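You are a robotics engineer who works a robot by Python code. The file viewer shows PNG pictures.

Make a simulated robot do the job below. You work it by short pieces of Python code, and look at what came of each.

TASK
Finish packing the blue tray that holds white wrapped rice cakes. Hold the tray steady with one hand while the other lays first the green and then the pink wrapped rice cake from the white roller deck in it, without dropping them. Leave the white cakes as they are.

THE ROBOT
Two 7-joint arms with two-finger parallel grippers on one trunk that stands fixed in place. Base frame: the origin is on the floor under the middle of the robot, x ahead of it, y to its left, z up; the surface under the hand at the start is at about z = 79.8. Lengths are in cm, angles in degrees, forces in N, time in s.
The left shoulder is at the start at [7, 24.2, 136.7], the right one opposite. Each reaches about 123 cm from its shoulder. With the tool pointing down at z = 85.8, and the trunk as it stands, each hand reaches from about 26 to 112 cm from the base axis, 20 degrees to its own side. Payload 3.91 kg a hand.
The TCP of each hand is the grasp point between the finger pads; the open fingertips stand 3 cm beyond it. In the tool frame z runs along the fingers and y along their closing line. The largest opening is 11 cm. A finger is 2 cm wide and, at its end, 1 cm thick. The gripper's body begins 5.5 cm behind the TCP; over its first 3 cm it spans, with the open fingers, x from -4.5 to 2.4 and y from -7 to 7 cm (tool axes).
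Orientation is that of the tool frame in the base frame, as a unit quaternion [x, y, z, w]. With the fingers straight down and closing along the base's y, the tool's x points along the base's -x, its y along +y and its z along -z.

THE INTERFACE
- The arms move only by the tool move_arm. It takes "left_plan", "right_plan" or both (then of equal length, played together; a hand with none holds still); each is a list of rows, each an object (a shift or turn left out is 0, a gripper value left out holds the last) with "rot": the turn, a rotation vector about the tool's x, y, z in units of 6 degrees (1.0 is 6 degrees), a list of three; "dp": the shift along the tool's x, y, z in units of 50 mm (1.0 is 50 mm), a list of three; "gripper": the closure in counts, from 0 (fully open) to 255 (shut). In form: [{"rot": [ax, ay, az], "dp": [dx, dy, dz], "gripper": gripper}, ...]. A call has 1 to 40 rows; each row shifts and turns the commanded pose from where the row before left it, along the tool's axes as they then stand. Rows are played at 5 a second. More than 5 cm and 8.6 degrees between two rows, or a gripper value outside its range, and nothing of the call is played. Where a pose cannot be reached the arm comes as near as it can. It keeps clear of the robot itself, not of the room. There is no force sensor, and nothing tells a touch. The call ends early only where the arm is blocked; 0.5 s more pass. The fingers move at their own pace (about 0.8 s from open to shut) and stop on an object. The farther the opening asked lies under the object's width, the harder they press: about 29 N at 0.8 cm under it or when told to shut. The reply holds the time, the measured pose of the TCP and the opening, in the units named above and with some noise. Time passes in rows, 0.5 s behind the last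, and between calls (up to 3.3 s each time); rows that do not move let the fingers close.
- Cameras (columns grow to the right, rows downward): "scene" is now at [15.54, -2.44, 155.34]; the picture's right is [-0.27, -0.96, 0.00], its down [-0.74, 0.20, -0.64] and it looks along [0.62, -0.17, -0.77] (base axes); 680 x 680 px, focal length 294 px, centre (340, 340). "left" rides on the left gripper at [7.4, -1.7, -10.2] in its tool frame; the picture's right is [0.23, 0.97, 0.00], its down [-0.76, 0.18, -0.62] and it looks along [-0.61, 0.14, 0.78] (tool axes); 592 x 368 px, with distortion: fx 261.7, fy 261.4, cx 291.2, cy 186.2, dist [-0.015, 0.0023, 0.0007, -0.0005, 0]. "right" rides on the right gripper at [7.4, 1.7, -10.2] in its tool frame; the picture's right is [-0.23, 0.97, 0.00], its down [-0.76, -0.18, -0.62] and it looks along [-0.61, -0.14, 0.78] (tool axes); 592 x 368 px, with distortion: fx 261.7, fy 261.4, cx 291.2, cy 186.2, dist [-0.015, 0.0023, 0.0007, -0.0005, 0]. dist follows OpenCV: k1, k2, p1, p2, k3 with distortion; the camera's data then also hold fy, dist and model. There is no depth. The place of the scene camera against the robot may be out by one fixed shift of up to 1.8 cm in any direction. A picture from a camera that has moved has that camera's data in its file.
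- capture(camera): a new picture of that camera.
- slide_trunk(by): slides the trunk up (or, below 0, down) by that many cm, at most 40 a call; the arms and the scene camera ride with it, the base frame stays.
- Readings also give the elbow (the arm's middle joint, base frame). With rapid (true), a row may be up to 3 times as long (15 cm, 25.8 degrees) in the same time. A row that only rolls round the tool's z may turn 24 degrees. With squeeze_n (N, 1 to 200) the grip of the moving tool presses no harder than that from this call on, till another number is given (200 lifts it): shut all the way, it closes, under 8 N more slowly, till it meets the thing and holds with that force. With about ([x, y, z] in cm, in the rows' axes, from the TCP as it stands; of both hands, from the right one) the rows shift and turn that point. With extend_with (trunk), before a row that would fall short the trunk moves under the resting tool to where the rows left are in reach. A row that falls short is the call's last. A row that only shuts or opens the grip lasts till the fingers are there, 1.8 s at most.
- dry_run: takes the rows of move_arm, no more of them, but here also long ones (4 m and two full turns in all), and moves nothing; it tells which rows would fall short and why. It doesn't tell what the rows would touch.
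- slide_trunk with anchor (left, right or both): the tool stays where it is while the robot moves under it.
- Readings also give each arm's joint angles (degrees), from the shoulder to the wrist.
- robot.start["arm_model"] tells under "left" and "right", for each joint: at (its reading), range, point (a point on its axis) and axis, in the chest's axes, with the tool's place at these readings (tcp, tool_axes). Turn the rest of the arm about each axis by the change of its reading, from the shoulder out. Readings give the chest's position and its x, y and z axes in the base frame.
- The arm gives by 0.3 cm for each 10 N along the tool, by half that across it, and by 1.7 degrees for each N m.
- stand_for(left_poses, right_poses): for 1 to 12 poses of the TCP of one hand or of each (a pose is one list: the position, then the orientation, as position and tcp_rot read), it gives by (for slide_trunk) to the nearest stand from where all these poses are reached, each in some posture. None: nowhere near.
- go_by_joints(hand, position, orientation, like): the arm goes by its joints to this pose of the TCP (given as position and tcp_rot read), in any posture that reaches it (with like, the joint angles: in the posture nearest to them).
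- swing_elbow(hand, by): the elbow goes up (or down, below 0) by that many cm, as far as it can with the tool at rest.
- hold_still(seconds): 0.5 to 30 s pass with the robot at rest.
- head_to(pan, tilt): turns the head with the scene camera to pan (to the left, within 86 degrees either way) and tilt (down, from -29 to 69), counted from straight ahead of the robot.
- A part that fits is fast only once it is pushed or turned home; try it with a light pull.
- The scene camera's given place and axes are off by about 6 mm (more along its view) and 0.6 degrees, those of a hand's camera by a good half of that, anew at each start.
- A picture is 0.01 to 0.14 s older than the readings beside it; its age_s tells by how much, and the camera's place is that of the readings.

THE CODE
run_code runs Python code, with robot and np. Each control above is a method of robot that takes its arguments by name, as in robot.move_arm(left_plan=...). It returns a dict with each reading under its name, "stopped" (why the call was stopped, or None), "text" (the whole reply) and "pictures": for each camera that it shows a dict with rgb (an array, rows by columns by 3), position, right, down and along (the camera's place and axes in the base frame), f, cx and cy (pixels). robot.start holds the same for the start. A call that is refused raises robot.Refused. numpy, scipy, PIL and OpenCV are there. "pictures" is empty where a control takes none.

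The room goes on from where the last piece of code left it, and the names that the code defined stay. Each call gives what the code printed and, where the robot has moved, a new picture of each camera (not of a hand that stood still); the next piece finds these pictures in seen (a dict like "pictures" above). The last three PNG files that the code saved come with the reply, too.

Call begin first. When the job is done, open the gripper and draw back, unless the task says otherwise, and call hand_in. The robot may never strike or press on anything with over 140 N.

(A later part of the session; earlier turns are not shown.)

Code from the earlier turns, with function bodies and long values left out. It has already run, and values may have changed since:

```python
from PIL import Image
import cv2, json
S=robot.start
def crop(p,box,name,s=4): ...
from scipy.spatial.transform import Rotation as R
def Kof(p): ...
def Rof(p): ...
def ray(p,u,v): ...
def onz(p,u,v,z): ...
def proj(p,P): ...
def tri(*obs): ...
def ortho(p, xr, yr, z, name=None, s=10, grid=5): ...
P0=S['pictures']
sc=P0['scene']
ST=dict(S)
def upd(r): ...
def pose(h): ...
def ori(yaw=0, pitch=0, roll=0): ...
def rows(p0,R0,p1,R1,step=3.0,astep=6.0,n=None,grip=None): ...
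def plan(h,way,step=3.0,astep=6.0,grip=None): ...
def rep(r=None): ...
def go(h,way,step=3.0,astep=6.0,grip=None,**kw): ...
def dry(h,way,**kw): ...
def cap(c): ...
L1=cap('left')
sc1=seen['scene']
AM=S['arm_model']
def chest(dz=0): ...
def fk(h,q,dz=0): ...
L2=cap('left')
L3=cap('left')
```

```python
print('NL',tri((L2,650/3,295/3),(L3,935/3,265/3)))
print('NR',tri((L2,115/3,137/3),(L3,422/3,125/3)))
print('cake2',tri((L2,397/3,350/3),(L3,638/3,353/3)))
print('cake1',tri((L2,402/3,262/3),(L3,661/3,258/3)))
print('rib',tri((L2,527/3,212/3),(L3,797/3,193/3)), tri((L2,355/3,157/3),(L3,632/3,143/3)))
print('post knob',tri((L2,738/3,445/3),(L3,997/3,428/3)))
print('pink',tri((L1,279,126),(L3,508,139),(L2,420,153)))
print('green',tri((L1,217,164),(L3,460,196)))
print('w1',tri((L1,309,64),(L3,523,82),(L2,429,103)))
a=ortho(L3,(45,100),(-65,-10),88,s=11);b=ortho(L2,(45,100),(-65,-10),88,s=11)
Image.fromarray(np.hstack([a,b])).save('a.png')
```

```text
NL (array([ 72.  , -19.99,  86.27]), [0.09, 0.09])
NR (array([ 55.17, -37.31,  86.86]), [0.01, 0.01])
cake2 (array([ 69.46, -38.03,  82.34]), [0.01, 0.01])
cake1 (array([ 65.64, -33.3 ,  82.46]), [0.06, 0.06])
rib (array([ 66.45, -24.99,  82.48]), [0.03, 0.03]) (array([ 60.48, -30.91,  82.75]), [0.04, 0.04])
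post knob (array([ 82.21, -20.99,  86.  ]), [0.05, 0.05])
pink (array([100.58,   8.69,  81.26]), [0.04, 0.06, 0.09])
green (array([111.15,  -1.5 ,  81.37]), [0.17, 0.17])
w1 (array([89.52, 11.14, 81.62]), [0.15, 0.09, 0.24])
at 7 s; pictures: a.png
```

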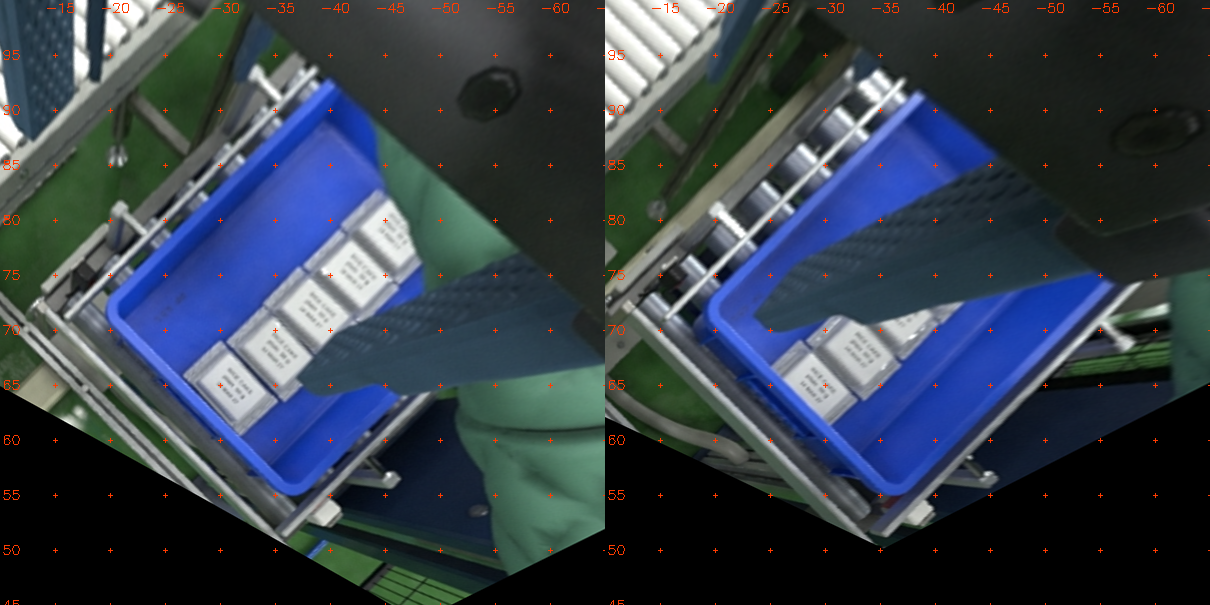

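```python
def orthoF(p,O,yaw,ur,vr,z,name=None,s=10,grid=5):
    U=np.array([np.cos(np.radians(yaw)),np.sin(np.radians(yaw)),0]);V=np.array([-U[1],U[0],0])
    us=np.arange(ur[1],ur[0],-1/s); vs=np.arange(vr[1],vr[0],-1/s)
    X,Y=np.meshgrid(us,vs,indexing='ij')
    P=np.array([O[0],O[1],z])+X.reshape(-1,1)*U+Y.reshape(-1,1)*V
    uv=proj(p,P).astype('f4')
    im=np.ascontiguousarray(cv2.remap(p['rgb'],uv[:,0].reshape(X.shape),uv[:,1].reshape(X.shape),cv2.INTER_CUBIC))
    for x in np.arange(np.ceil(ur[0]/grid)*grid,ur[1],grid):
        r=int((ur[1]-x)*s); cv2.putText(im,'%g'%x,(2,r+4),0,0.45,(255,60,0),1)
        for y in np.arange(np.ceil(vr[0]/grid)*grid,vr[1],grid):
            c=int((vr[1]-y)*s); cv2.drawMarker(im,(c,r),(255,60,0),cv2.MARKER_CROSS,5,1)
    for y in np.arange(np.ceil(vr[0]/grid)*grid,vr[1],grid):
        c=int((vr[1]-y)*s); cv2.putText(im,'%g'%y,(c-10,12),0,0.45,(255,60,0),1)
    if name: Image.fromarray(im).save(name)
    return im
def hs(ims,name): Image.fromarray(np.hstack(ims)).save(name)
TO=np.array([63.3,-28.3,0]);TY=-46
hs([orthoF(p,TO,TY,(-8,40),(-20,20),86.6,s=14) for p in (L3,L2,P0['right'])],'a.png')
hs([orthoF(p,TO,TY,(-8,40),(-20,20),80.6,s=14) for p in (L3,L2,P0['right'])],'b.png')
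```

```text
at 7 s; pictures: a.png, b.png
```

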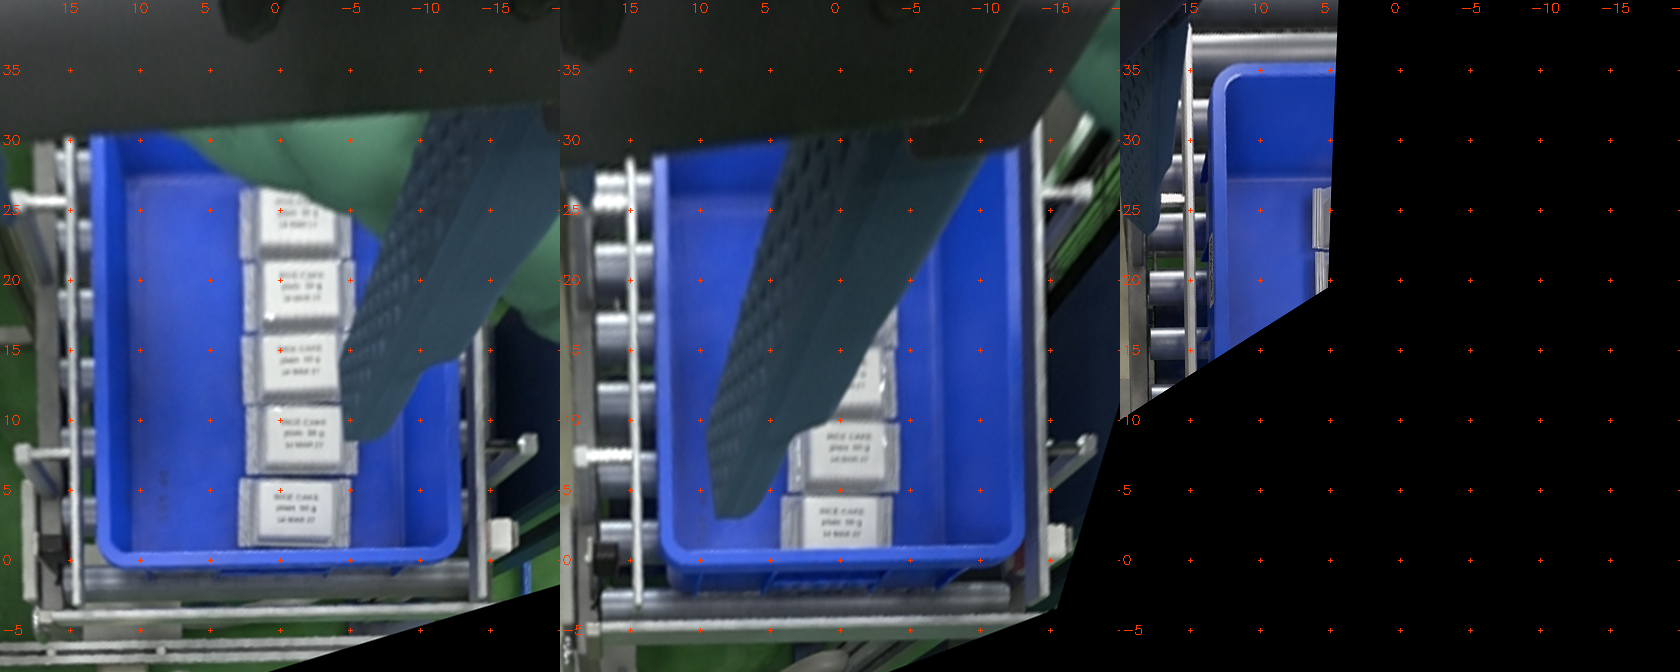

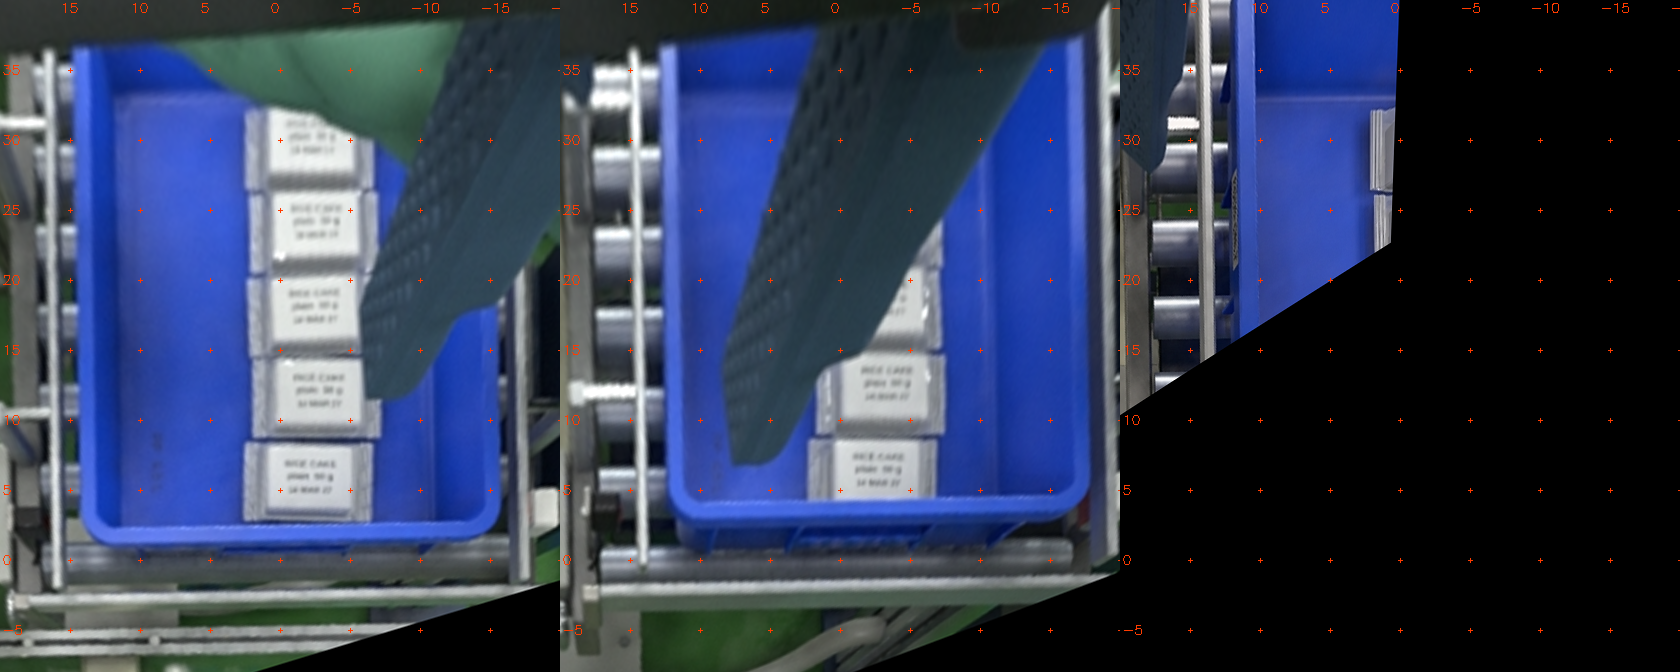

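```python
r=go('left',[([85,5,116],ori(0,0))]);
upd(robot.head_to(pan=-60,tilt=40));SR=cap('scene');Image.fromarray(SR['rgb']).resize((1020,1020),Image.LANCZOS).save('a.png')
upd(robot.head_to(pan=40,tilt=40));SL=cap('scene');Image.fromarray(SL['rgb']).resize((1020,1020),Image.LANCZOS).save('b.png')
upd(robot.head_to(pan=-15.5,tilt=45));rep()
```

```text
left [ 85.05   5.31 115.92] z-axis [ 0.01 -0.   -1.  ] y-axis [-0.  1. -0.] gap 10.99 J [85.8, 29.0, -84.5, 90.4, -94.4, 92.8, -118.8] elbow [55.8, 47.23, 133.07]
right [ 90.76 -24.41  94.15] z-axis [-0. -0. -1.] y-axis [-0.  1. -0.] gap 11.0 J [48.6, 27.5, -42.8, 78.4, 48.4, -102.2, 30.5] elbow [45.81, -46.86, 105.96]
clock 15.3 stopped None chest [1.57, -0.08, 136.22]
at 15 s; pictures: scene, left, a.png, b.png
```

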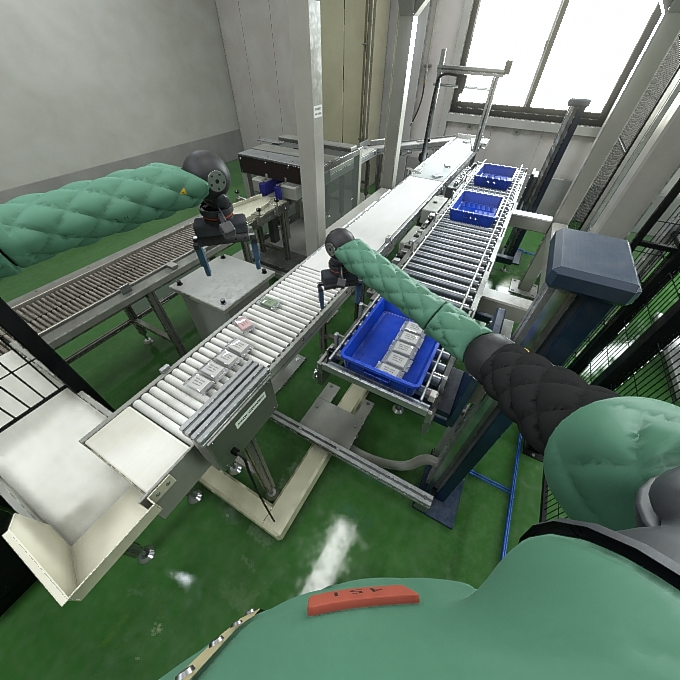

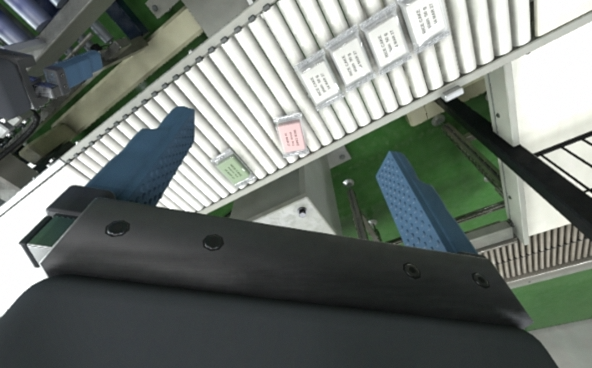

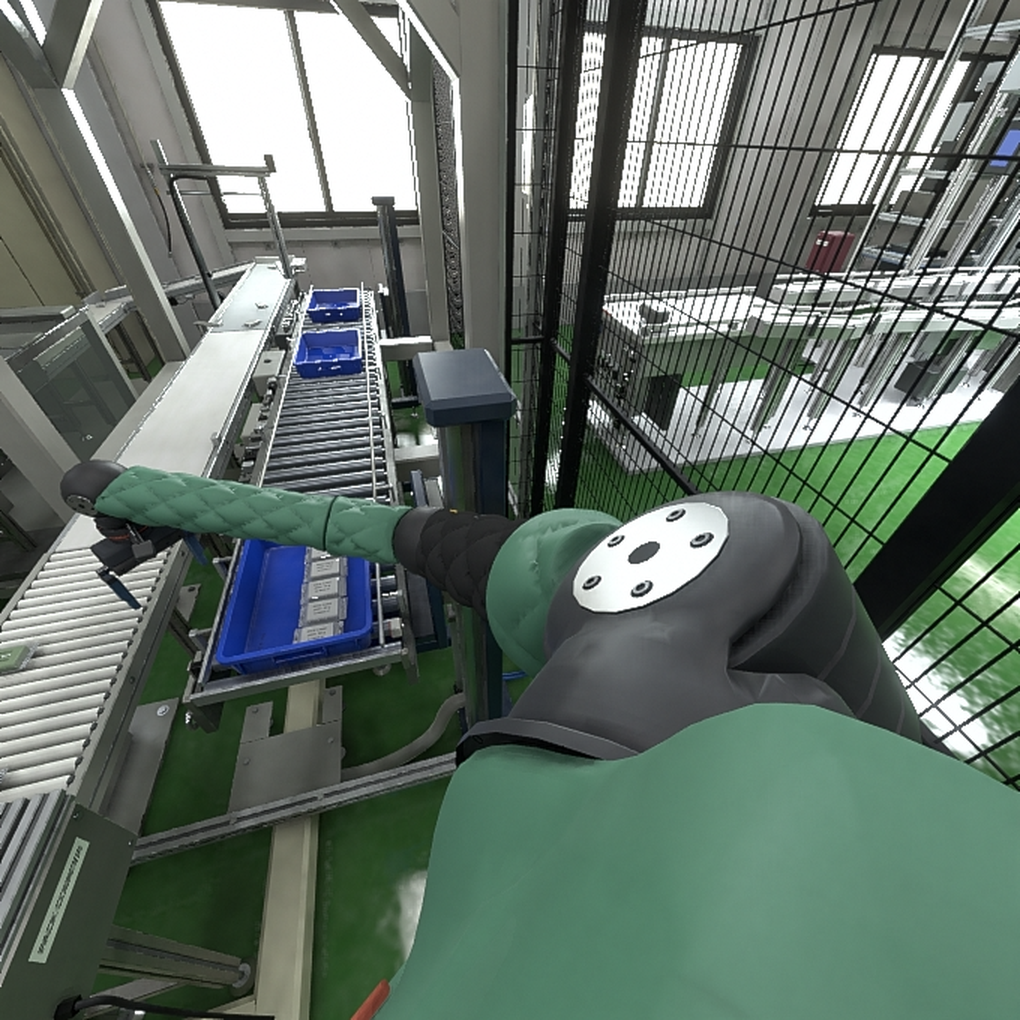

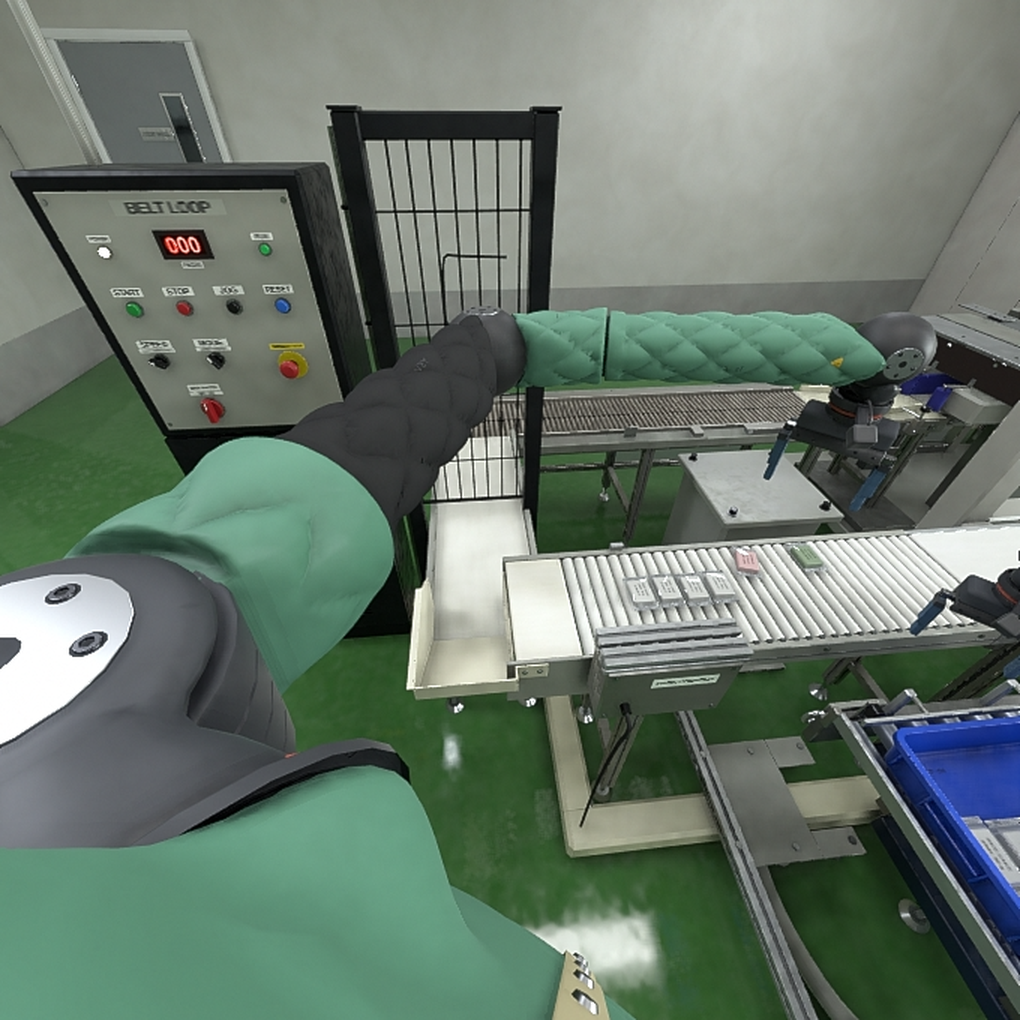

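```python
print('fence R base',onz(sc1,528,425,0),onz(sc1,538,440,15),onz(sc1,533,475,15))
for uv in [(565,500),(535,500),(860,600),(1020,400)]:
    o,r_=ray(SR,uv[0]/1.5,uv[1]/1.5);print(uv,o,np.degrees(np.arctan2(r_[1],r_[0])))
print('cap',tri((SR,427/1.5,403/1.5),(sc1,400+480/3,150+265/3)),tri((SR,512/1.5,398/1.5),(sc1,400+740/3,150+325/3)),tri((SR,416/1.5,354/1.5),(sc1,400+500/3,150+140/3)))
print('L fence floor',onz(SL,415/1.5,632/1.5,0),onz(SL,350/1.5,637/1.5,0))
for z in (75,80,85): print(z,'chute',onz(SL,408/1.5,688/1.5,z),onz(SL,417/1.5,588/1.5,z),'fence bottom',onz(SL,523/1.5,497/1.5,z))
print('rail',tri((P0['left'],200+97/5,100+52/5),(sc,150+715/6,230+670/6)))
for z in (82,84,86,88): print(z,onz(P0['left'],200+97/5,100+52/5,z),onz(sc,150+690/6,230+655/6,z),onz(L2,1035/3,5/3,z))
```

```text
fence R base [  53.25 -121.18    0.  ] [  41.84 -109.33   15.  ] [ 28.93 -96.32  15.  ]
(565, 500) [ 11.97  -9.03 156.55] -69.43891791716992
(535, 500) [ 11.97  -9.03 156.55] -64.49871074708987
(860, 600) [ 11.97  -9.03 156.55] -111.73348044168718
(1020, 400) [ 11.97  -9.03 156.55] -111.37453082397217
cap (array([ 52.84, -55.49, 125.28]), [0.46, 0.46]) (array([ 41.89, -61.83, 126.63]), [0.08, 0.08]) (array([ 68.94, -72.31, 123.96]), [0.47, 0.47])
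L fence floor [ 69.81 105.47   0.  ] [ 51.22 124.18   0.  ]
75 chute [34.2  49.44 75.  ] [51.7  66.98 75.  ] fence bottom [94.29 69.03 75.  ]
80 chute [33.   46.81 80.  ] [49.43 63.27 80.  ] fence bottom [89.41 65.2  80.  ]
85 chute [31.81 44.18 85.  ] [47.16 59.57 85.  ] fence bottom [84.53 61.36 85.  ]
rail (array([71.35,  3.1 , 90.94]), [0.68, 0.68])
82 [75.04  2.03 82.  ] [81.15  4.46 82.  ] [69.    2.28 82.  ]
84 [74.11  2.39 84.  ] [79.36  4.28 84.  ] [68.6   2.11 84.  ]
86 [73.18  2.76 86.  ] [77.57  4.09 86.  ] [68.2   1.95 86.  ]
88 [72.26  3.13 88.  ] [75.78  3.9  88.  ] [67.8   1.79 88.  ]
at 15 s; pictures: none, as the robot has not moved
```

```python
from scipy.optimize import least_squares
U=np.array([np.cos(np.radians(TY)),np.sin(np.radians(TY)),0]);V=np.array([-U[1],U[0],0])
def T(u,v,z): return TO+u*U+v*V+np.array([0,0,z])
def toT(p): d=np.array(p)-TO; return np.array([d@U,d@V,d[2]])
OFF=np.array([1.15,0,-1.0])
def ik(h,p,Rt,q0,dz=0,elb=None,w=0.05):
    rg=np.array(AM[h]['range'])
    def f(q):
        a,Ra,pts=fk(h,q,dz)
        e=list(a+OFF-p)+list(30*(Ra.inv()*Rt).as_rotvec())
        if elb is not None: e+=list(w*(pts[3]-elb))
        else: e+=list(0.002*(q-q0))
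        return e
    s=least_squares(f,np.clip(q0,rg[:,0]+3.1,rg[:,1]-3.1),bounds=(rg[:,0]+3,rg[:,1]-3))
    a,Ra,pts=fk(h,s.x,dz)
    return s.x,np.linalg.norm(s.fun[:6]),pts
def seg(a,b,n=15): return a+np.linspace(0,1,n)[:,None]*(b-a)
def postd(pts):
    P=np.vstack([seg(pts[1],pts[3]),seg(pts[3],pts[5])]);Q=np.array([toT(p) for p in P])
    lo=np.array([11,-41,0]);hi=np.array([32,-25,127]);return np.linalg.norm(np.maximum(0,np.maximum(lo-Q,Q-hi)),axis=1).min()
qR=np.array(ST['right_joint angles']);qL=np.array(ST['left_joint angles'])
print('now',postd(fk('right',qR)[2]))
for dz in (0,-15,-25,-35):
  for nm,p in (('near',T(0.3,-7,87.3)),('far',T(35,-5,87.3))):
    for e in ([35,-35,170+dz],[35,-55,150+dz],[35,-70,120+dz]):
        q,err,pts=ik('right',p,ori(44),qR,dz,np.array(e),0.01)
        print(dz,nm,q.round(),'err %.2f'%err,'elbow',pts[3].round(),'post %.1f'%postd(pts))
```

```text
now 9.078753193782612
0 near [ 103.   54. -144.  120.   73.  -49.   25.] err 0.00 elbow [ 41. -67. 141.] post 4.0
0 near [ 103.   54. -144.  120.   73.  -49.   25.] err 0.00 elbow [ 41. -67. 141.] post 4.0
0 near [ 60.  65. -90. 120.  65. -73.  14.] err 0.00 elbow [ 30. -72. 123.] post 5.5
0 far [ 100.   48. -144.   74.  114.  -48.  -30.] err 0.00 elbow [ 45. -63. 140.] post 1.0
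0 far [ 100.   48. -144.   74.  114.  -48.  -30.] err 0.00 elbow [ 45. -63. 140.] post 1.0
0 far [ 59.  57. -73.  74.  76. -76. -27.] err 0.00 elbow [ 36. -68. 120.] post 0.0
-15 near [ 120.   59. -144.  127.   85.  -59.   19.] err 0.01 elbow [ 35. -70. 133.] post 3.6
-15 near [ 120.   59. -144.  127.   85.  -59.   19.] err 0.00 elbow [ 35. -70. 133.] post 3.6
-15 near [ 48.  67. -60. 127.  72. -92.  12.] err 0.00 elbow [ 26. -73. 106.] post 6.9
-15 far [ 113.   52. -144.   82.  112.  -59.  -28.] err 0.00 elbow [ 40. -66. 132.] post 0.0
-15 far [ 113.   52. -144.   82.  112.  -59.  -28.] err 0.00 elbow [ 40. -66. 132.] post 0.0
-15 far [ 56.  58. -54.  82.  72. -93. -26.] err 0.00 elbow [ 34. -69. 105.] post 0.0
-25 near [ 131.   61. -144.  130.   95.  -65.   15.] err 0.01 elbow [ 31. -70. 128.] post 5.6
-25 near [ 131.   61. -144.  130.   95.  -65.   15.] err 0.00 elbow [ 31. -70. 128.] post 5.6
-25 near [  45.   64.  -43.  130.   79. -106.   13.] err 0.00 elbow [ 28. -72.  95.] post 6.6
-25 far [ 121.   54. -144.   84.  113.  -66.  -28.] err 0.00 elbow [ 38. -67. 126.] post 0.0
-25 far [ 121.   54. -144.   84.  113.  -66.  -28.] err 0.00 elbow [ 38. -67. 126.] post 0.0
-25 far [  57.   56.  -44.   84.   70. -105.  -27.] err 0.00 elbow [ 35. -68.  96.] post 0.0
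-35 near [ 143.   60. -144.  129.  105.  -72.   11.] err 0.01 elbow [ 27. -70. 122.] post 7.6
-35 near [ 141.   61. -142.  129.  104.  -73.   11.] err 0.00 elbow [ 27. -71. 121.] post 7.4
-35 near [  56.   63.  -42.  129.   89. -112.   16.] err 0.00 elbow [ 31. -72.  89.] post 5.1
-35 far [ 129.   54. -144.   83.  115.  -73.  -29.] err 0.00 elbow [ 35. -67. 120.] post 0.0
-35 far [ 129.   54. -144.   83.  115.  -73.  -29.] err 0.00 elbow [ 35. -67. 120.] post 0.0
-35 far [  64.   56.  -43.   83.   72. -112.  -26.] err 0.00 elbow [ 37. -68.  90.] post 0.0
at 15 s; pictures: none, as the robot has not moved
```

```python
G=np.array([110.9,-1.4,80.6])
for dz in (-15,-20,-25,-30,-35):
  for pit,rol in ((15,0),(20,0),(25,0),(30,0),(35,0),(20,-8),(25,-8),(30,-8)):
    Rt=ori(45,pit,rol);p=G-2.5*Rt.apply([0,0,1])
    w=p-19*Rt.apply([0,0,1]);d=np.linalg.norm(w-np.array([7.1,24.2,136.2+dz]))
    q,err,pts=ik('left',p,Rt,qL,dz)
    print(dz,pit,rol,'d %.1f'%d,q.round(),'err %.2f'%err,pts[3].round())
```

```text
-15 15 0 d 106.0 [  79.  -12.  -94.    8. -104.   73. -111.] err 0.37 [ 58.   9. 111.]
-15 20 0 d 105.3 [  80.   -9.  -96.   17. -109.   73. -104.] err 0.01 [ 59.  12. 111.]
-15 25 0 d 104.7 [  80.   -7.  -98.   23. -113.   73.  -98.] err 0.00 [ 59.  14. 111.]
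-15 30 0 d 104.1 [  80.   -6. -100.   27. -118.   73.  -93.] err 0.00 [ 60.  15. 111.]
-15 35 0 d 103.7 [  80.   -5. -102.   30. -122.   73.  -89.] err 0.00 [ 60.  15. 111.]
-15 20 -8 d 102.8 [  79.    0.  -93.   35. -113.   69.  -96.] err 0.00 [ 60.  21. 111.]
-15 25 -8 d 102.1 [  79.    1.  -95.   38. -118.   68.  -92.] err 0.00 [ 60.  21. 111.]
-15 30 -8 d 101.6 [  80.    1.  -97.   40. -123.   69.  -88.] err 0.00 [ 60.  22. 111.]
-20 15 0 d 105.2 [  82.   -8.  -93.   18. -105.   78. -107.] err 0.01 [ 60.  13. 109.]
-20 20 0 d 104.4 [  83.   -5.  -95.   25. -109.   77. -101.] err 0.00 [ 60.  15. 109.]
-20 25 0 d 103.8 [  83.   -4.  -97.   29. -114.   77.  -96.] err 0.00 [ 60.  17. 109.]
-20 30 0 d 103.2 [  83.   -3.  -98.   33. -118.   77.  -92.] err 0.00 [ 60.  17. 109.]
-20 35 0 d 102.7 [  83.   -3. -100.   35. -122.   77.  -89.] err 0.00 [ 60.  18. 109.]
-20 20 -8 d 101.9 [  82.    2.  -92.   39. -113.   72.  -95.] err 0.00 [ 61.  22. 109.]
-20 25 -8 d 101.2 [  82.    2.  -94.   41. -117.   72.  -91.] err 0.00 [ 61.  23. 109.]
-20 30 -8 d 100.6 [  82.    3.  -95.   44. -122.   72.  -88.] err 0.00 [ 61.  23. 109.]
-25 15 0 d 104.6 [  85.   -5.  -92.   23. -105.   81. -104.] err 0.00 [ 60.  15. 107.]
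-25 20 0 d 103.8 [  85.   -4.  -94.   29. -109.   80. -100.] err 0.00 [ 61.  17. 107.]
-25 25 0 d 103.1 [  86.   -3.  -96.   33. -113.   80.  -96.] err 0.00 [ 61.  18. 107.]
-25 30 0 d 102.5 [  86.   -2.  -97.   36. -117.   80.  -92.] err 0.00 [ 61.  19. 107.]
-25 35 0 d 101.9 [  86.   -2.  -99.   38. -121.   80.  -89.] err 0.00 [ 61.  19. 107.]
-25 20 -8 d 101.2 [  85.    3.  -91.   41. -112.   75.  -95.] err 0.00 [ 61.  23. 106.]
-25 25 -8 d 100.5 [  85.    4.  -93.   44. -116.   75.  -92.] err 0.00 [ 61.  24. 106.]
-25 30 -8 d 99.9 [  85.    4.  -94.   46. -121.   75.  -89.] err 0.00 [ 61.  24. 106.]
-30 15 0 d 104.3 [  88.   -4.  -91.   26. -105.   84. -104.] err 0.00 [ 61.  16. 104.]
-30 20 0 d 103.4 [  88.   -3.  -93.   31. -108.   83. -100.] err 0.00 [ 61.  18. 104.]
-30 25 0 d 102.7 [  88.   -2.  -95.   35. -112.   83.  -96.] err 0.00 [ 61.  19. 104.]
-30 30 0 d 102.0 [  88.   -1.  -96.   38. -116.   83.  -93.] err 0.00 [ 61.  19. 104.]
-30 35 0 d 101.4 [  89.   -1.  -98.   40. -120.   83.  -90.] err 0.00 [ 61.  20. 104.]
-30 20 -8 d 100.8 [  87.    4.  -90.   43. -111.   78.  -95.] err 0.00 [ 61.  24. 104.]
-30 25 -8 d 100.1 [  88.    4.  -92.   45. -115.   77.  -92.] err 0.00 [ 61.  24. 104.]
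-30 30 -8 d 99.4 [  88.    4.  -93.   48. -120.   77.  -89.] err 0.00 [ 61.  25. 104.]
-35 15 0 d 104.1 [  91.   -4.  -90.   26. -104.   87. -104.] err 0.00 [ 61.  17. 102.]
-35 20 0 d 103.3 [  91.   -2.  -92.   31. -107.   86. -100.] err 0.00 [ 61.  18. 102.]
-35 25 0 d 102.5 [  91.   -1.  -94.   35. -111.   85.  -97.] err 0.00 [ 61.  19. 102.]
-35 30 0 d 101.8 [  91.   -1.  -95.   39. -115.   85.  -94.] err 0.00 [ 61.  20. 102.]
-35 35 0 d 101.1 [  91.   -0.  -97.   41. -119.   85.  -91.] err 0.00 [ 61.  20. 102.]
-35 20 -8 d 100.7 [  90.    4.  -89.   43. -109.   80.  -96.] err 0.00 [ 61.  24. 101.]
-35 25 -8 d 99.9 [  90.    4.  -91.   46. -114.   80.  -93.] err 0.00 [ 61.  25. 101.]
-35 30 -8 d 99.2 [  90.    5.  -93.   48. -118.   80.  -90.] err 0.00 [ 61.  25. 101.]
at 15 s; pictures: none, as the robot has not moved
```

```python
def boxd(pts,lo,hi):
    P=np.vstack([seg(pts[1],pts[3]),seg(pts[3],pts[5])]);Q=np.array([toT(p) for p in P])
    return np.linalg.norm(np.maximum(0,np.maximum(np.array(lo)-Q,Q-np.array(hi))),axis=1).min()
def convd(pts): return boxd(pts,[-4,-25,0],[100,19,87])
for dz in (0,-10,-18):
  for pit in (0,15,30):
   for v in (-6,):
    Rt=ori(44,pit);p=T(0.3,v,84.5)-3*Rt.apply([0,0,1])
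    for e in ([20,-40,60],[20,-55,85]):
        q,err,pts=ik('right',p,Rt,qR,dz,np.array(e),0.01)
        print(dz,pit,v,q.round(),'err %.2f'%err,'elbow',pts[3].round(),'post %.1f conv %.1f'%(postd(pts),convd(pts)))
```

```text
0 0 -6 [   6.   34.  -14.  119.   37. -112.  -15.] err 0.01 elbow [ 16. -54.  92.] post 16.5 conv 13.8
0 0 -6 [   6.   34.  -14.  119.   37. -112.  -15.] err 0.00 elbow [ 16. -54.  92.] post 16.5 conv 13.8
0 15 -6 [  -1.   10.    9.  122.   24. -111.  -41.] err 0.00 elbow [ 10. -34.  83.] post 17.0 conv 13.8
0 15 -6 [ -2.  32.  -6. 122.  40. -99. -20.] err 0.00 elbow [ 10. -53.  90.] post 15.6 conv 14.6
0 30 -6 [  -5.    8.   15.  124.   34. -100.  -44.] err 0.00 elbow [  6. -33.  83.] post 13.6 conv 13.2
0 30 -6 [ -9.  32.   0. 124.  47. -83. -25.] err 0.00 elbow [  4. -53.  90.] post 13.6 conv 14.7
-10 0 -6 [  17.   47.  -23.  125.   54. -112.   -1.] err 0.01 elbow [ 22. -63.  91.] post 12.9 conv 13.3
-10 0 -6 [  17.   47.  -23.  125.   54. -112.   -1.] err 0.00 elbow [ 22. -63.  91.] post 12.9 conv 13.3
-10 15 -6 [   4.   30.   -1.  128.   43. -112.  -18.] err 0.01 elbow [ 14. -51.  80.] post 15.6 conv 9.8
-10 15 -6 [   5.   37.   -5.  128.   48. -106.  -12.] err 0.00 elbow [ 14. -57.  83.] post 14.7 conv 11.4
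-10 30 -6 [   1.   11.   15.  130.   38. -111.  -37.] err 0.00 elbow [ 11. -35.  73.] post 13.6 conv 9.9
-10 30 -6 [ -4.  37.   2. 130.  53. -90. -17.] err 0.00 elbow [  8. -57.  83.] post 13.4 conv 12.4
-18 0 -6 [  28.   54.  -29.  128.   66. -112.    7.] err 0.01 elbow [ 26. -67.  90.] post 10.0 conv 13.0
-18 0 -6 [  28.   54.  -29.  128.   66. -112.    7.] err 0.00 elbow [ 26. -67.  90.] post 10.0 conv 13.0
-18 15 -6 [  12.   40.   -6.  131.   56. -112.   -6.] err 0.01 elbow [ 19. -59.  78.] post 13.7 conv 9.1
-18 15 -6 [  12.   42.   -6.  131.   57. -111.   -5.] err 0.00 elbow [ 19. -60.  79.] post 13.6 conv 9.5
-18 30 -6 [   5.   22.   11.  134.   49. -112.  -22.] err 0.00 elbow [ 15. -45.  69.] post 13.6 conv 6.9
-18 30 -6 [  3.  42.   2. 134.  59. -95. -10.] err 0.00 elbow [ 13. -60.  78.] post 13.0 conv 11.0
at 15 s; pictures: none, as the robot has not moved
```

```python
DZ=-18
RH=ori(44,15)
hold_tip=T(0.35,-6.5,84.4)
pH=hold_tip-3*RH.apply([0,0,1])
print(pH)
hov=pH+[0,0,8-DZ]
way=[(np.array([89,-24,98.]),ori(0,8),[45,-33,90]),
     (np.array([80,-24,100.]),ori(12,22),[33,-35,85]),
     (np.array([70,-26,103.]),ori(25,28),[22,-38,85]),
     (np.array([62,-30,108.]),ori(38,25),[17,-50,90]),
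     (hov,RH,[19,-60,100])]
q=np.array(ST['right_joint angles']);RW=[]
for p,Rt,e in way:
    q1,err,pts=ik('right',p,Rt,q,0,np.array(e),0.01)
    I=[fk('right',q+(q1-q)*s) for s in np.linspace(0,1,11)]
    print(q1.round(),'err %.2f'%err,'elbow',pts[3].round(),'post %.1f conv %.1f'%(min(postd(i[2]) for i in I),min(convd(i[2]) for i in I)),'minz %.1f'%min(i[0][2] for i in I))
    RW.append((p,Rt,q1));q=q1
print([ (postd(fk('right',q,d)[2]),convd(fk('right',q,d)[2])) for d in (0,-9,-18,-26)])
```

```text
[ 58.31 -33.61  87.3 ]
[  37.   13.  -16.   88.   20. -112.   16.] err 0.00 elbow [ 42. -36.  96.] post 9.1 conv 10.7 minz 95.2
[  24.   11.   -8.  108.   16. -108.    1.] err 0.00 elbow [ 32. -34.  89.] post 20.1 conv 10.4 minz 99.0
[  16.   14.   -2.  123.   27. -109.   -8.] err 0.00 elbow [ 25. -38.  87.] post 21.6 conv 12.2 minz 101.0
[  14.   30.   -2.  132.   49. -112.   -5.] err 0.00 elbow [ 22. -51.  92.] post 16.0 conv 13.9 minz 104.0
[  21.   49.   -9.  133.   68. -112.    3.] err 0.00 elbow [ 23. -64. 104.] post 11.8 conv 18.6 minz 109.0
[(np.float64(11.804958908776849), np.float64(30.283579237084698)), (np.float64(11.804958908776849), np.float64(22.972826563511425)), (np.float64(11.804958908776849), np.float64(15.621668875814635)), (np.float64(11.804958908776849), np.float64(9.08601141445057))]
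at 15 s; pictures: none, as the robot has not moved
```

```python
def gj(h,p,Rt,q):
    r=upd(robot.go_by_joints(hand=h,position=[float(x) for x in p],orientation=Rt.as_quat().tolist(),like=[float(x) for x in q]))
    pts=fk(h,ST[h+'_joint angles'])[2]
    print(h,ST[h+'_position'],ST[h+'_joint angles'],ST[h+'_elbow'],'post %.1f conv %.1f'%(postd(pts),convd(pts)),r['stopped'])
    return r
gj('right',*RW[0]);
if np.linalg.norm(np.array(ST['right_joint angles'])-RW[0][2])<15: gj('right',*RW[1])
```

```text
right [90.47, -24.18, 94.76] [47.7, 27.1, -41.2, 79.8, 46.7, -102.7, 30.3] [45.31, -46.59, 105.24] post 9.6 conv 18.2 stopped (right hand): the arm was blocked; the commanded pose is now the measured one
at 16 s; pictures: scene, right
```

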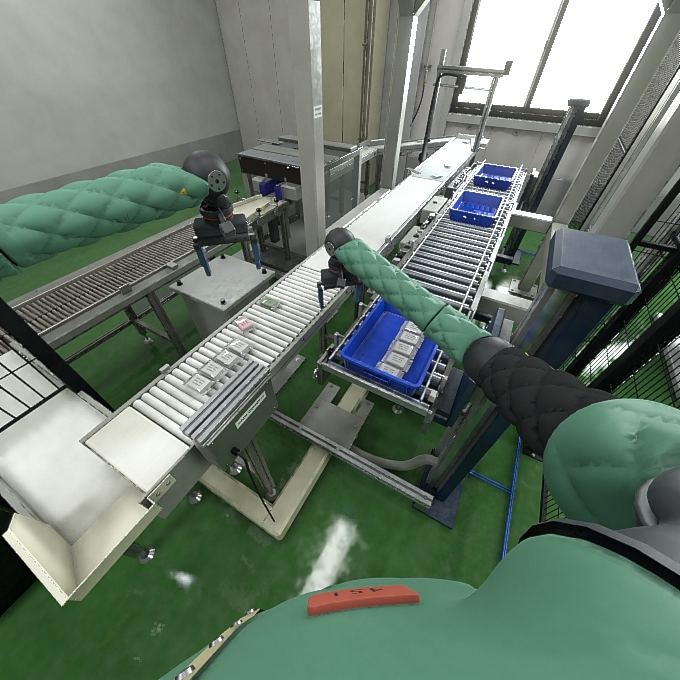

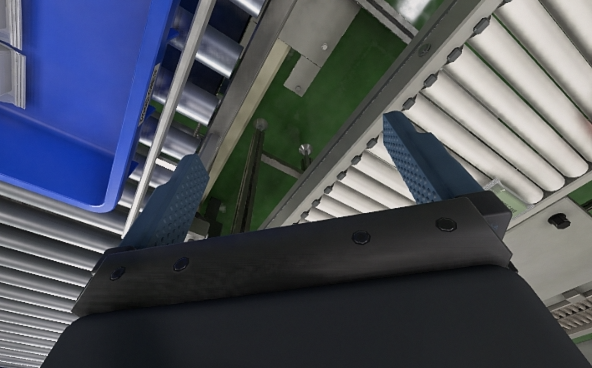

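```python
print(ST['text'])
crop(SR,(220,280,380,450),'a.png',6)
crop(L3,(0,0,160,260),'b.png',4)
crop(seen['scene'],(420,280,560,450),'c.png',6)
```

```text
clock: 16.3
left_position: [85.03, 5.33, 115.92]
left_tcp_rot: [-0.002, 1.0, -0.002, 0.004]
left_finger_gap: 10.99
left_joint angles: [85.8, 29.0, -84.5, 90.3, -94.4, 92.8, -118.8]
left_elbow: [56.2, 47.43, 132.92]
right_position: [90.47, -24.18, 94.76]
right_tcp_rot: [-0.001, 1.0, -0.002, 0.01]
right_finger_gap: 11.0
right_joint angles: [47.7, 27.1, -41.2, 79.8, 46.7, -102.7, 30.3]
right_elbow: [45.31, -46.59, 105.24]
trunk travel left (down, up): [-80.8, 13.2]
chest position: [1.48, -0.04, 136.21]
chest axes: [[0.9999, -0.0001, -0.0109], [0.0001, 1.0, 0.0003], [0.0109, -0.0003, 0.9999]]
head pan, tilt: [-15.5, 45.0]
stopped (right hand): the arm was blocked; the commanded pose is now the measured one
at 16 s; pictures: a.png, b.png, c.png
```

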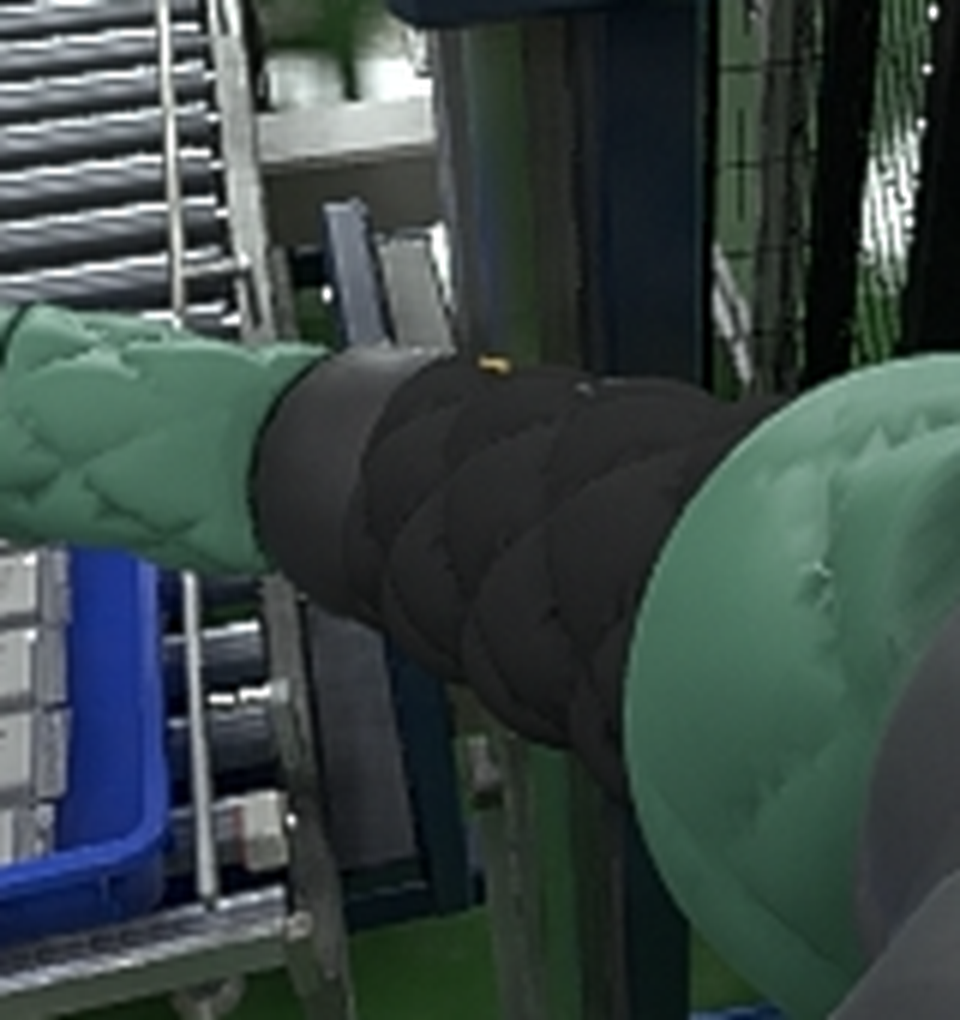

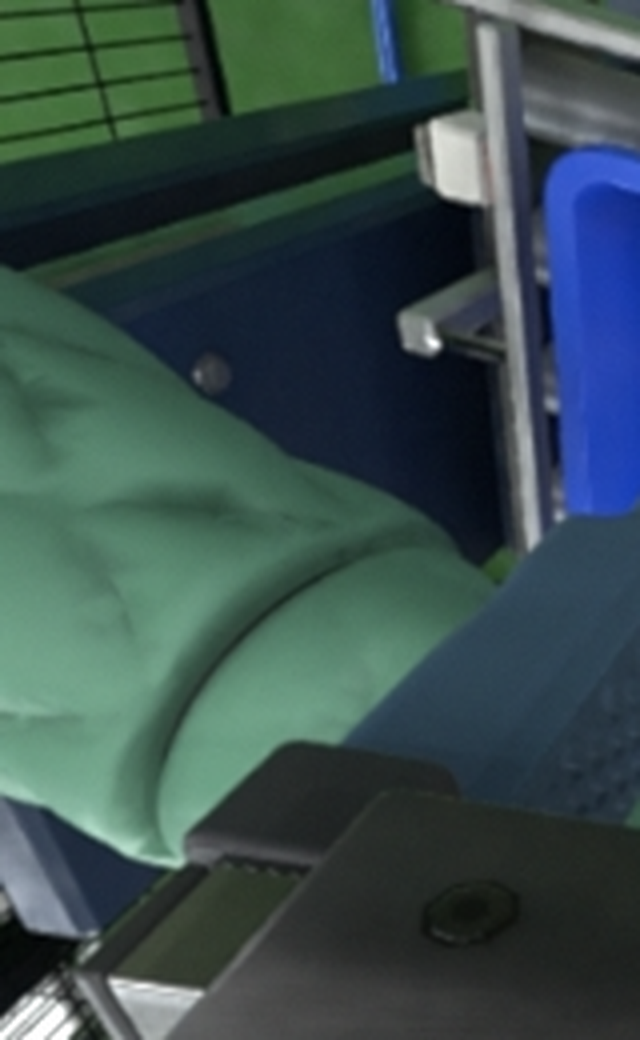

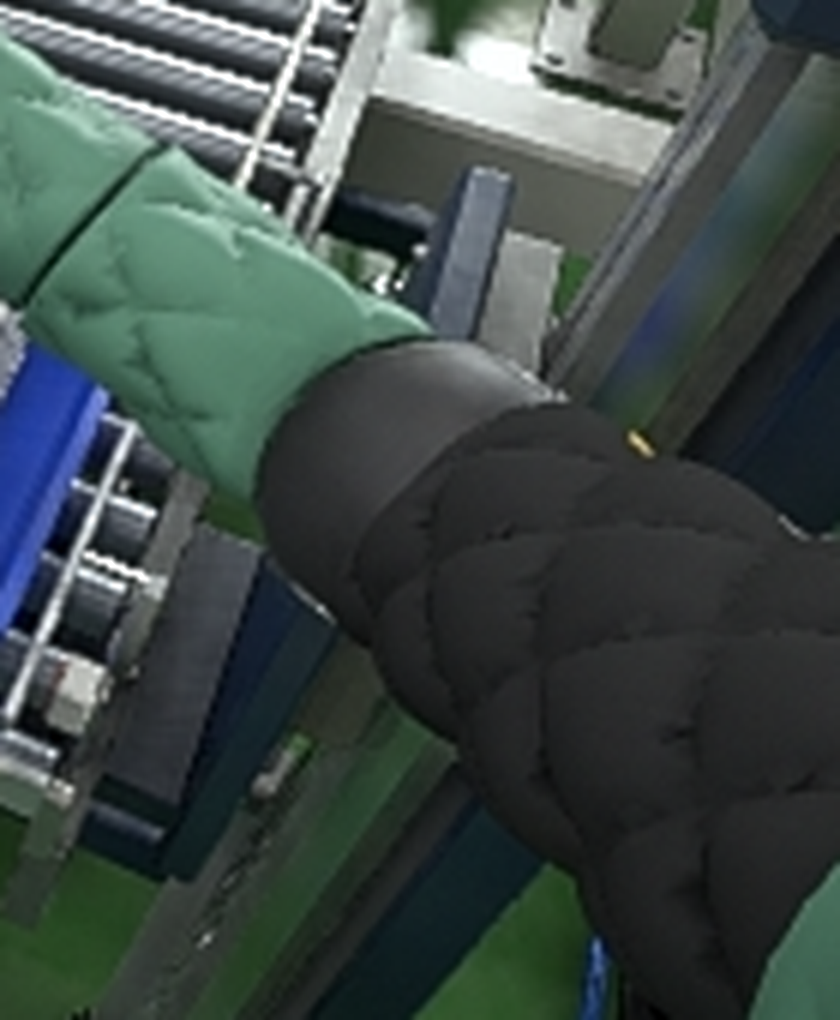

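```python
sc2=seen['scene']
X=tri((sc2,420+490/6,280+170/6),(L3,55/4,935/4));print(X,toT(X[0]))
upd(robot.slide_trunk(by=8));rep()
sc3=cap('scene');crop(sc3,(400,280,560,480),'a.png',6)
```

```text
(array([ 64.87, -62.68, 103.25]), [0.5, 0.5]) [ 25.82 -22.75 103.25]
left [ 85.01   5.31 123.92] z-axis [ 0.01 -0.   -1.  ] y-axis [-0.  1. -0.] gap 10.99 J [85.7, 29.1, -84.5, 90.5, -94.5, 92.8, -118.7] elbow [56.05, 47.23, 141.25]
right [ 90.57 -24.15 102.91] z-axis [ 0.02 -0.   -1.  ] y-axis [-0.  1. -0.] gap 11.0 J [47.5, 27.0, -40.9, 79.9, 46.5, -102.7, 30.2] elbow [45.16, -46.5, 113.29]
clock 17.6 stopped None chest [1.57, -0.02, 144.37]
at 18 s; pictures: scene, right, left, a.png
```

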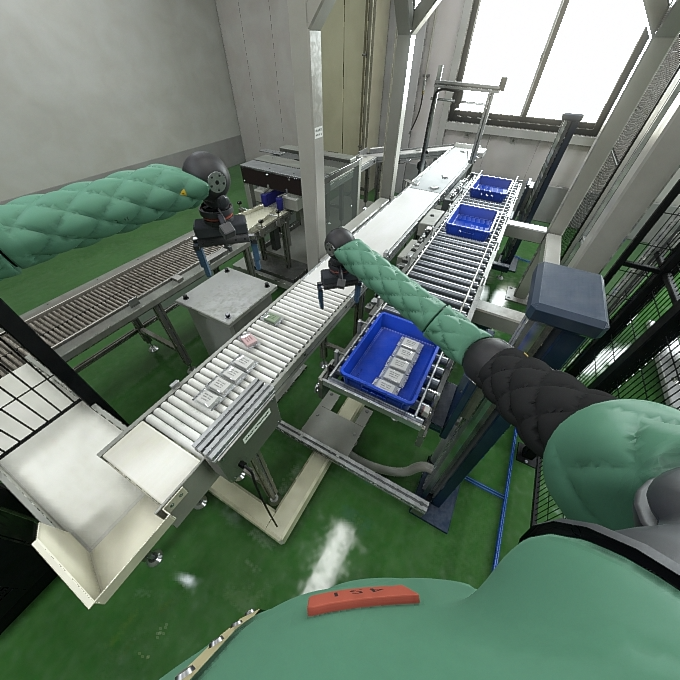

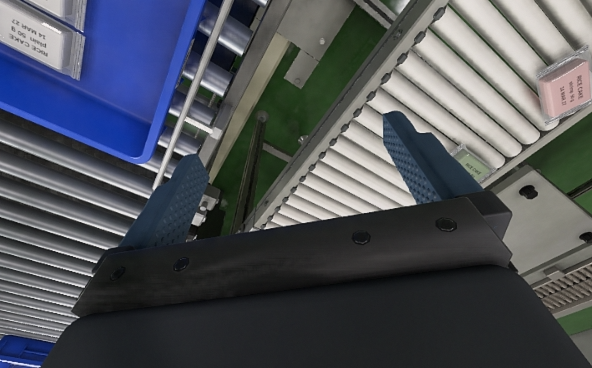

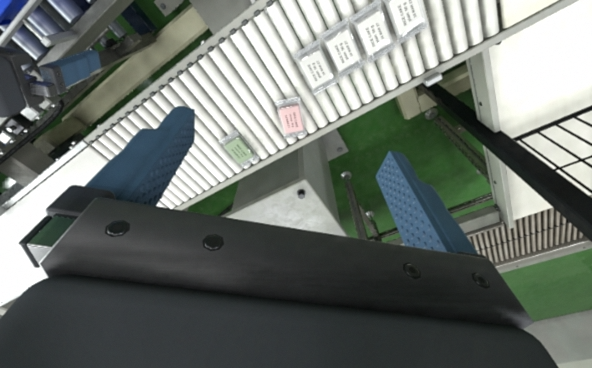

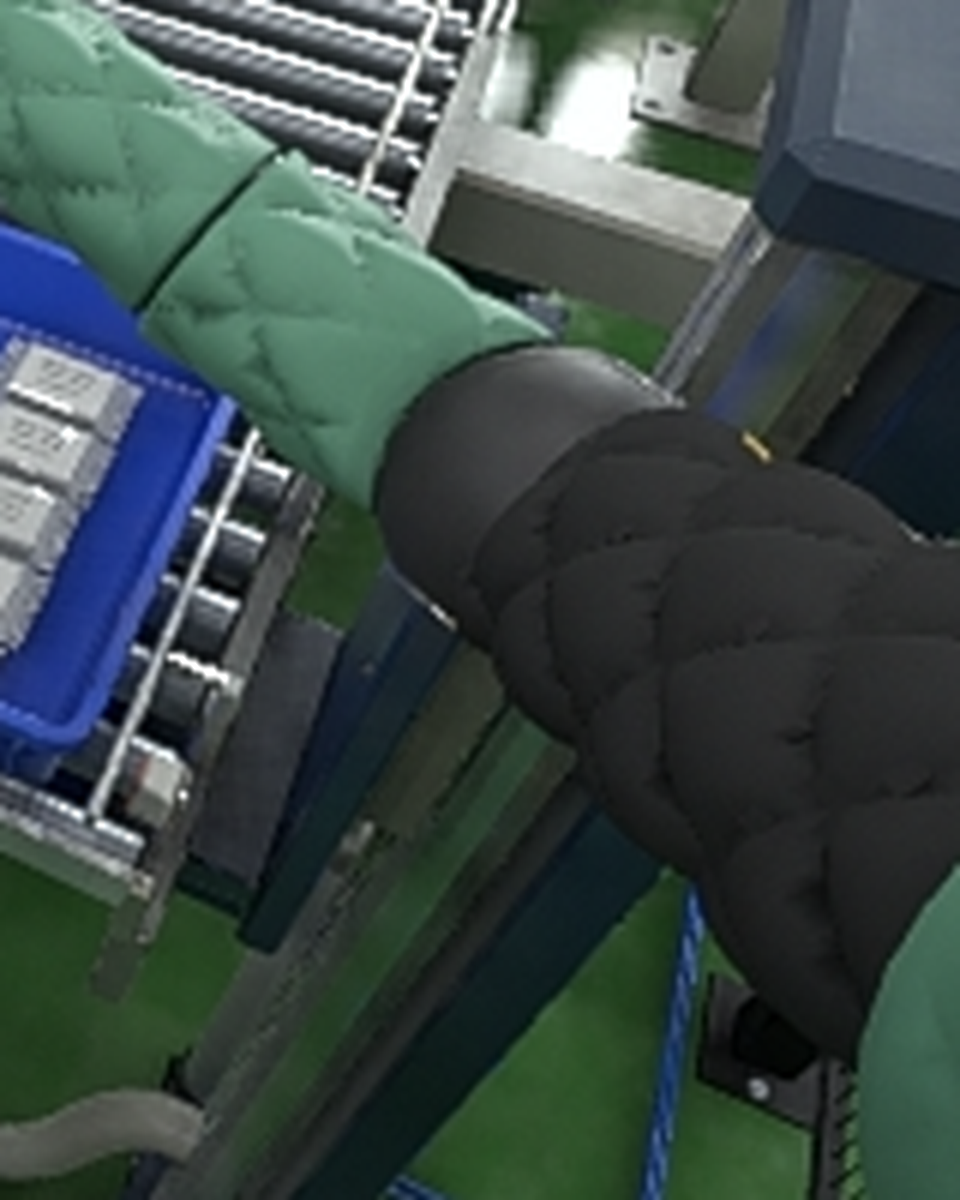

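```python
def onv(p,u_,v_,vv):
    o,r_=ray(p,u_,v_);t=(vv-(o-TO)@V)/(r_@V);return toT(o+t*r_)
for px in [(245,935),(385,565),(275,950),(450,625),(555,305)]:
    print(px,onv(sc3,400+px[0]/6,280+px[1]/6,-22),onv(sc3,400+px[0]/6,280+px[1]/6,-24.5))
for px in [(465,185),(100,295)]:
    print('L3',px,onv(L3,px[0]/4,px[1]/4,-22))
print('bolt',toT(tri((L3,210/4,372/4),(sc3,400+368/6,280+667/6))[0]),tri((L3,210/4,372/4),(sc3,400+368/6,280+667/6))[1])
print('elbow at block',toT([45.31,-46.59,105.24]),'wrist',toT([90.3,-24.2,113.7]))
```

```text
(245, 935) [  5.57 -22.    71.46] [ 29.48 -24.5   32.49]
(385, 565) [ 33.21 -22.    74.1 ] [ 68.78 -24.5   36.25]
(275, 950) [ -7.03 -22.    91.98] [ 11.55 -24.5   61.67]
(450, 625) [ -5.42 -22.   113.62] [ 13.85 -24.5   92.43]
(555, 305) [ 13.03 -22.   113.79] [ 40.09 -24.5   92.68]
L3 (465, 185) [  6.71 -22.    74.27]
L3 (100, 295) [  5.97 -22.    94.42]
bolt [  9.36 -21.6   91.91] [0.29, 0.29]
elbow at block [  0.66 -25.65 105.24] wrist [ 15.81  22.27 113.7 ]
at 18 s; pictures: none, as the robot has not moved
```

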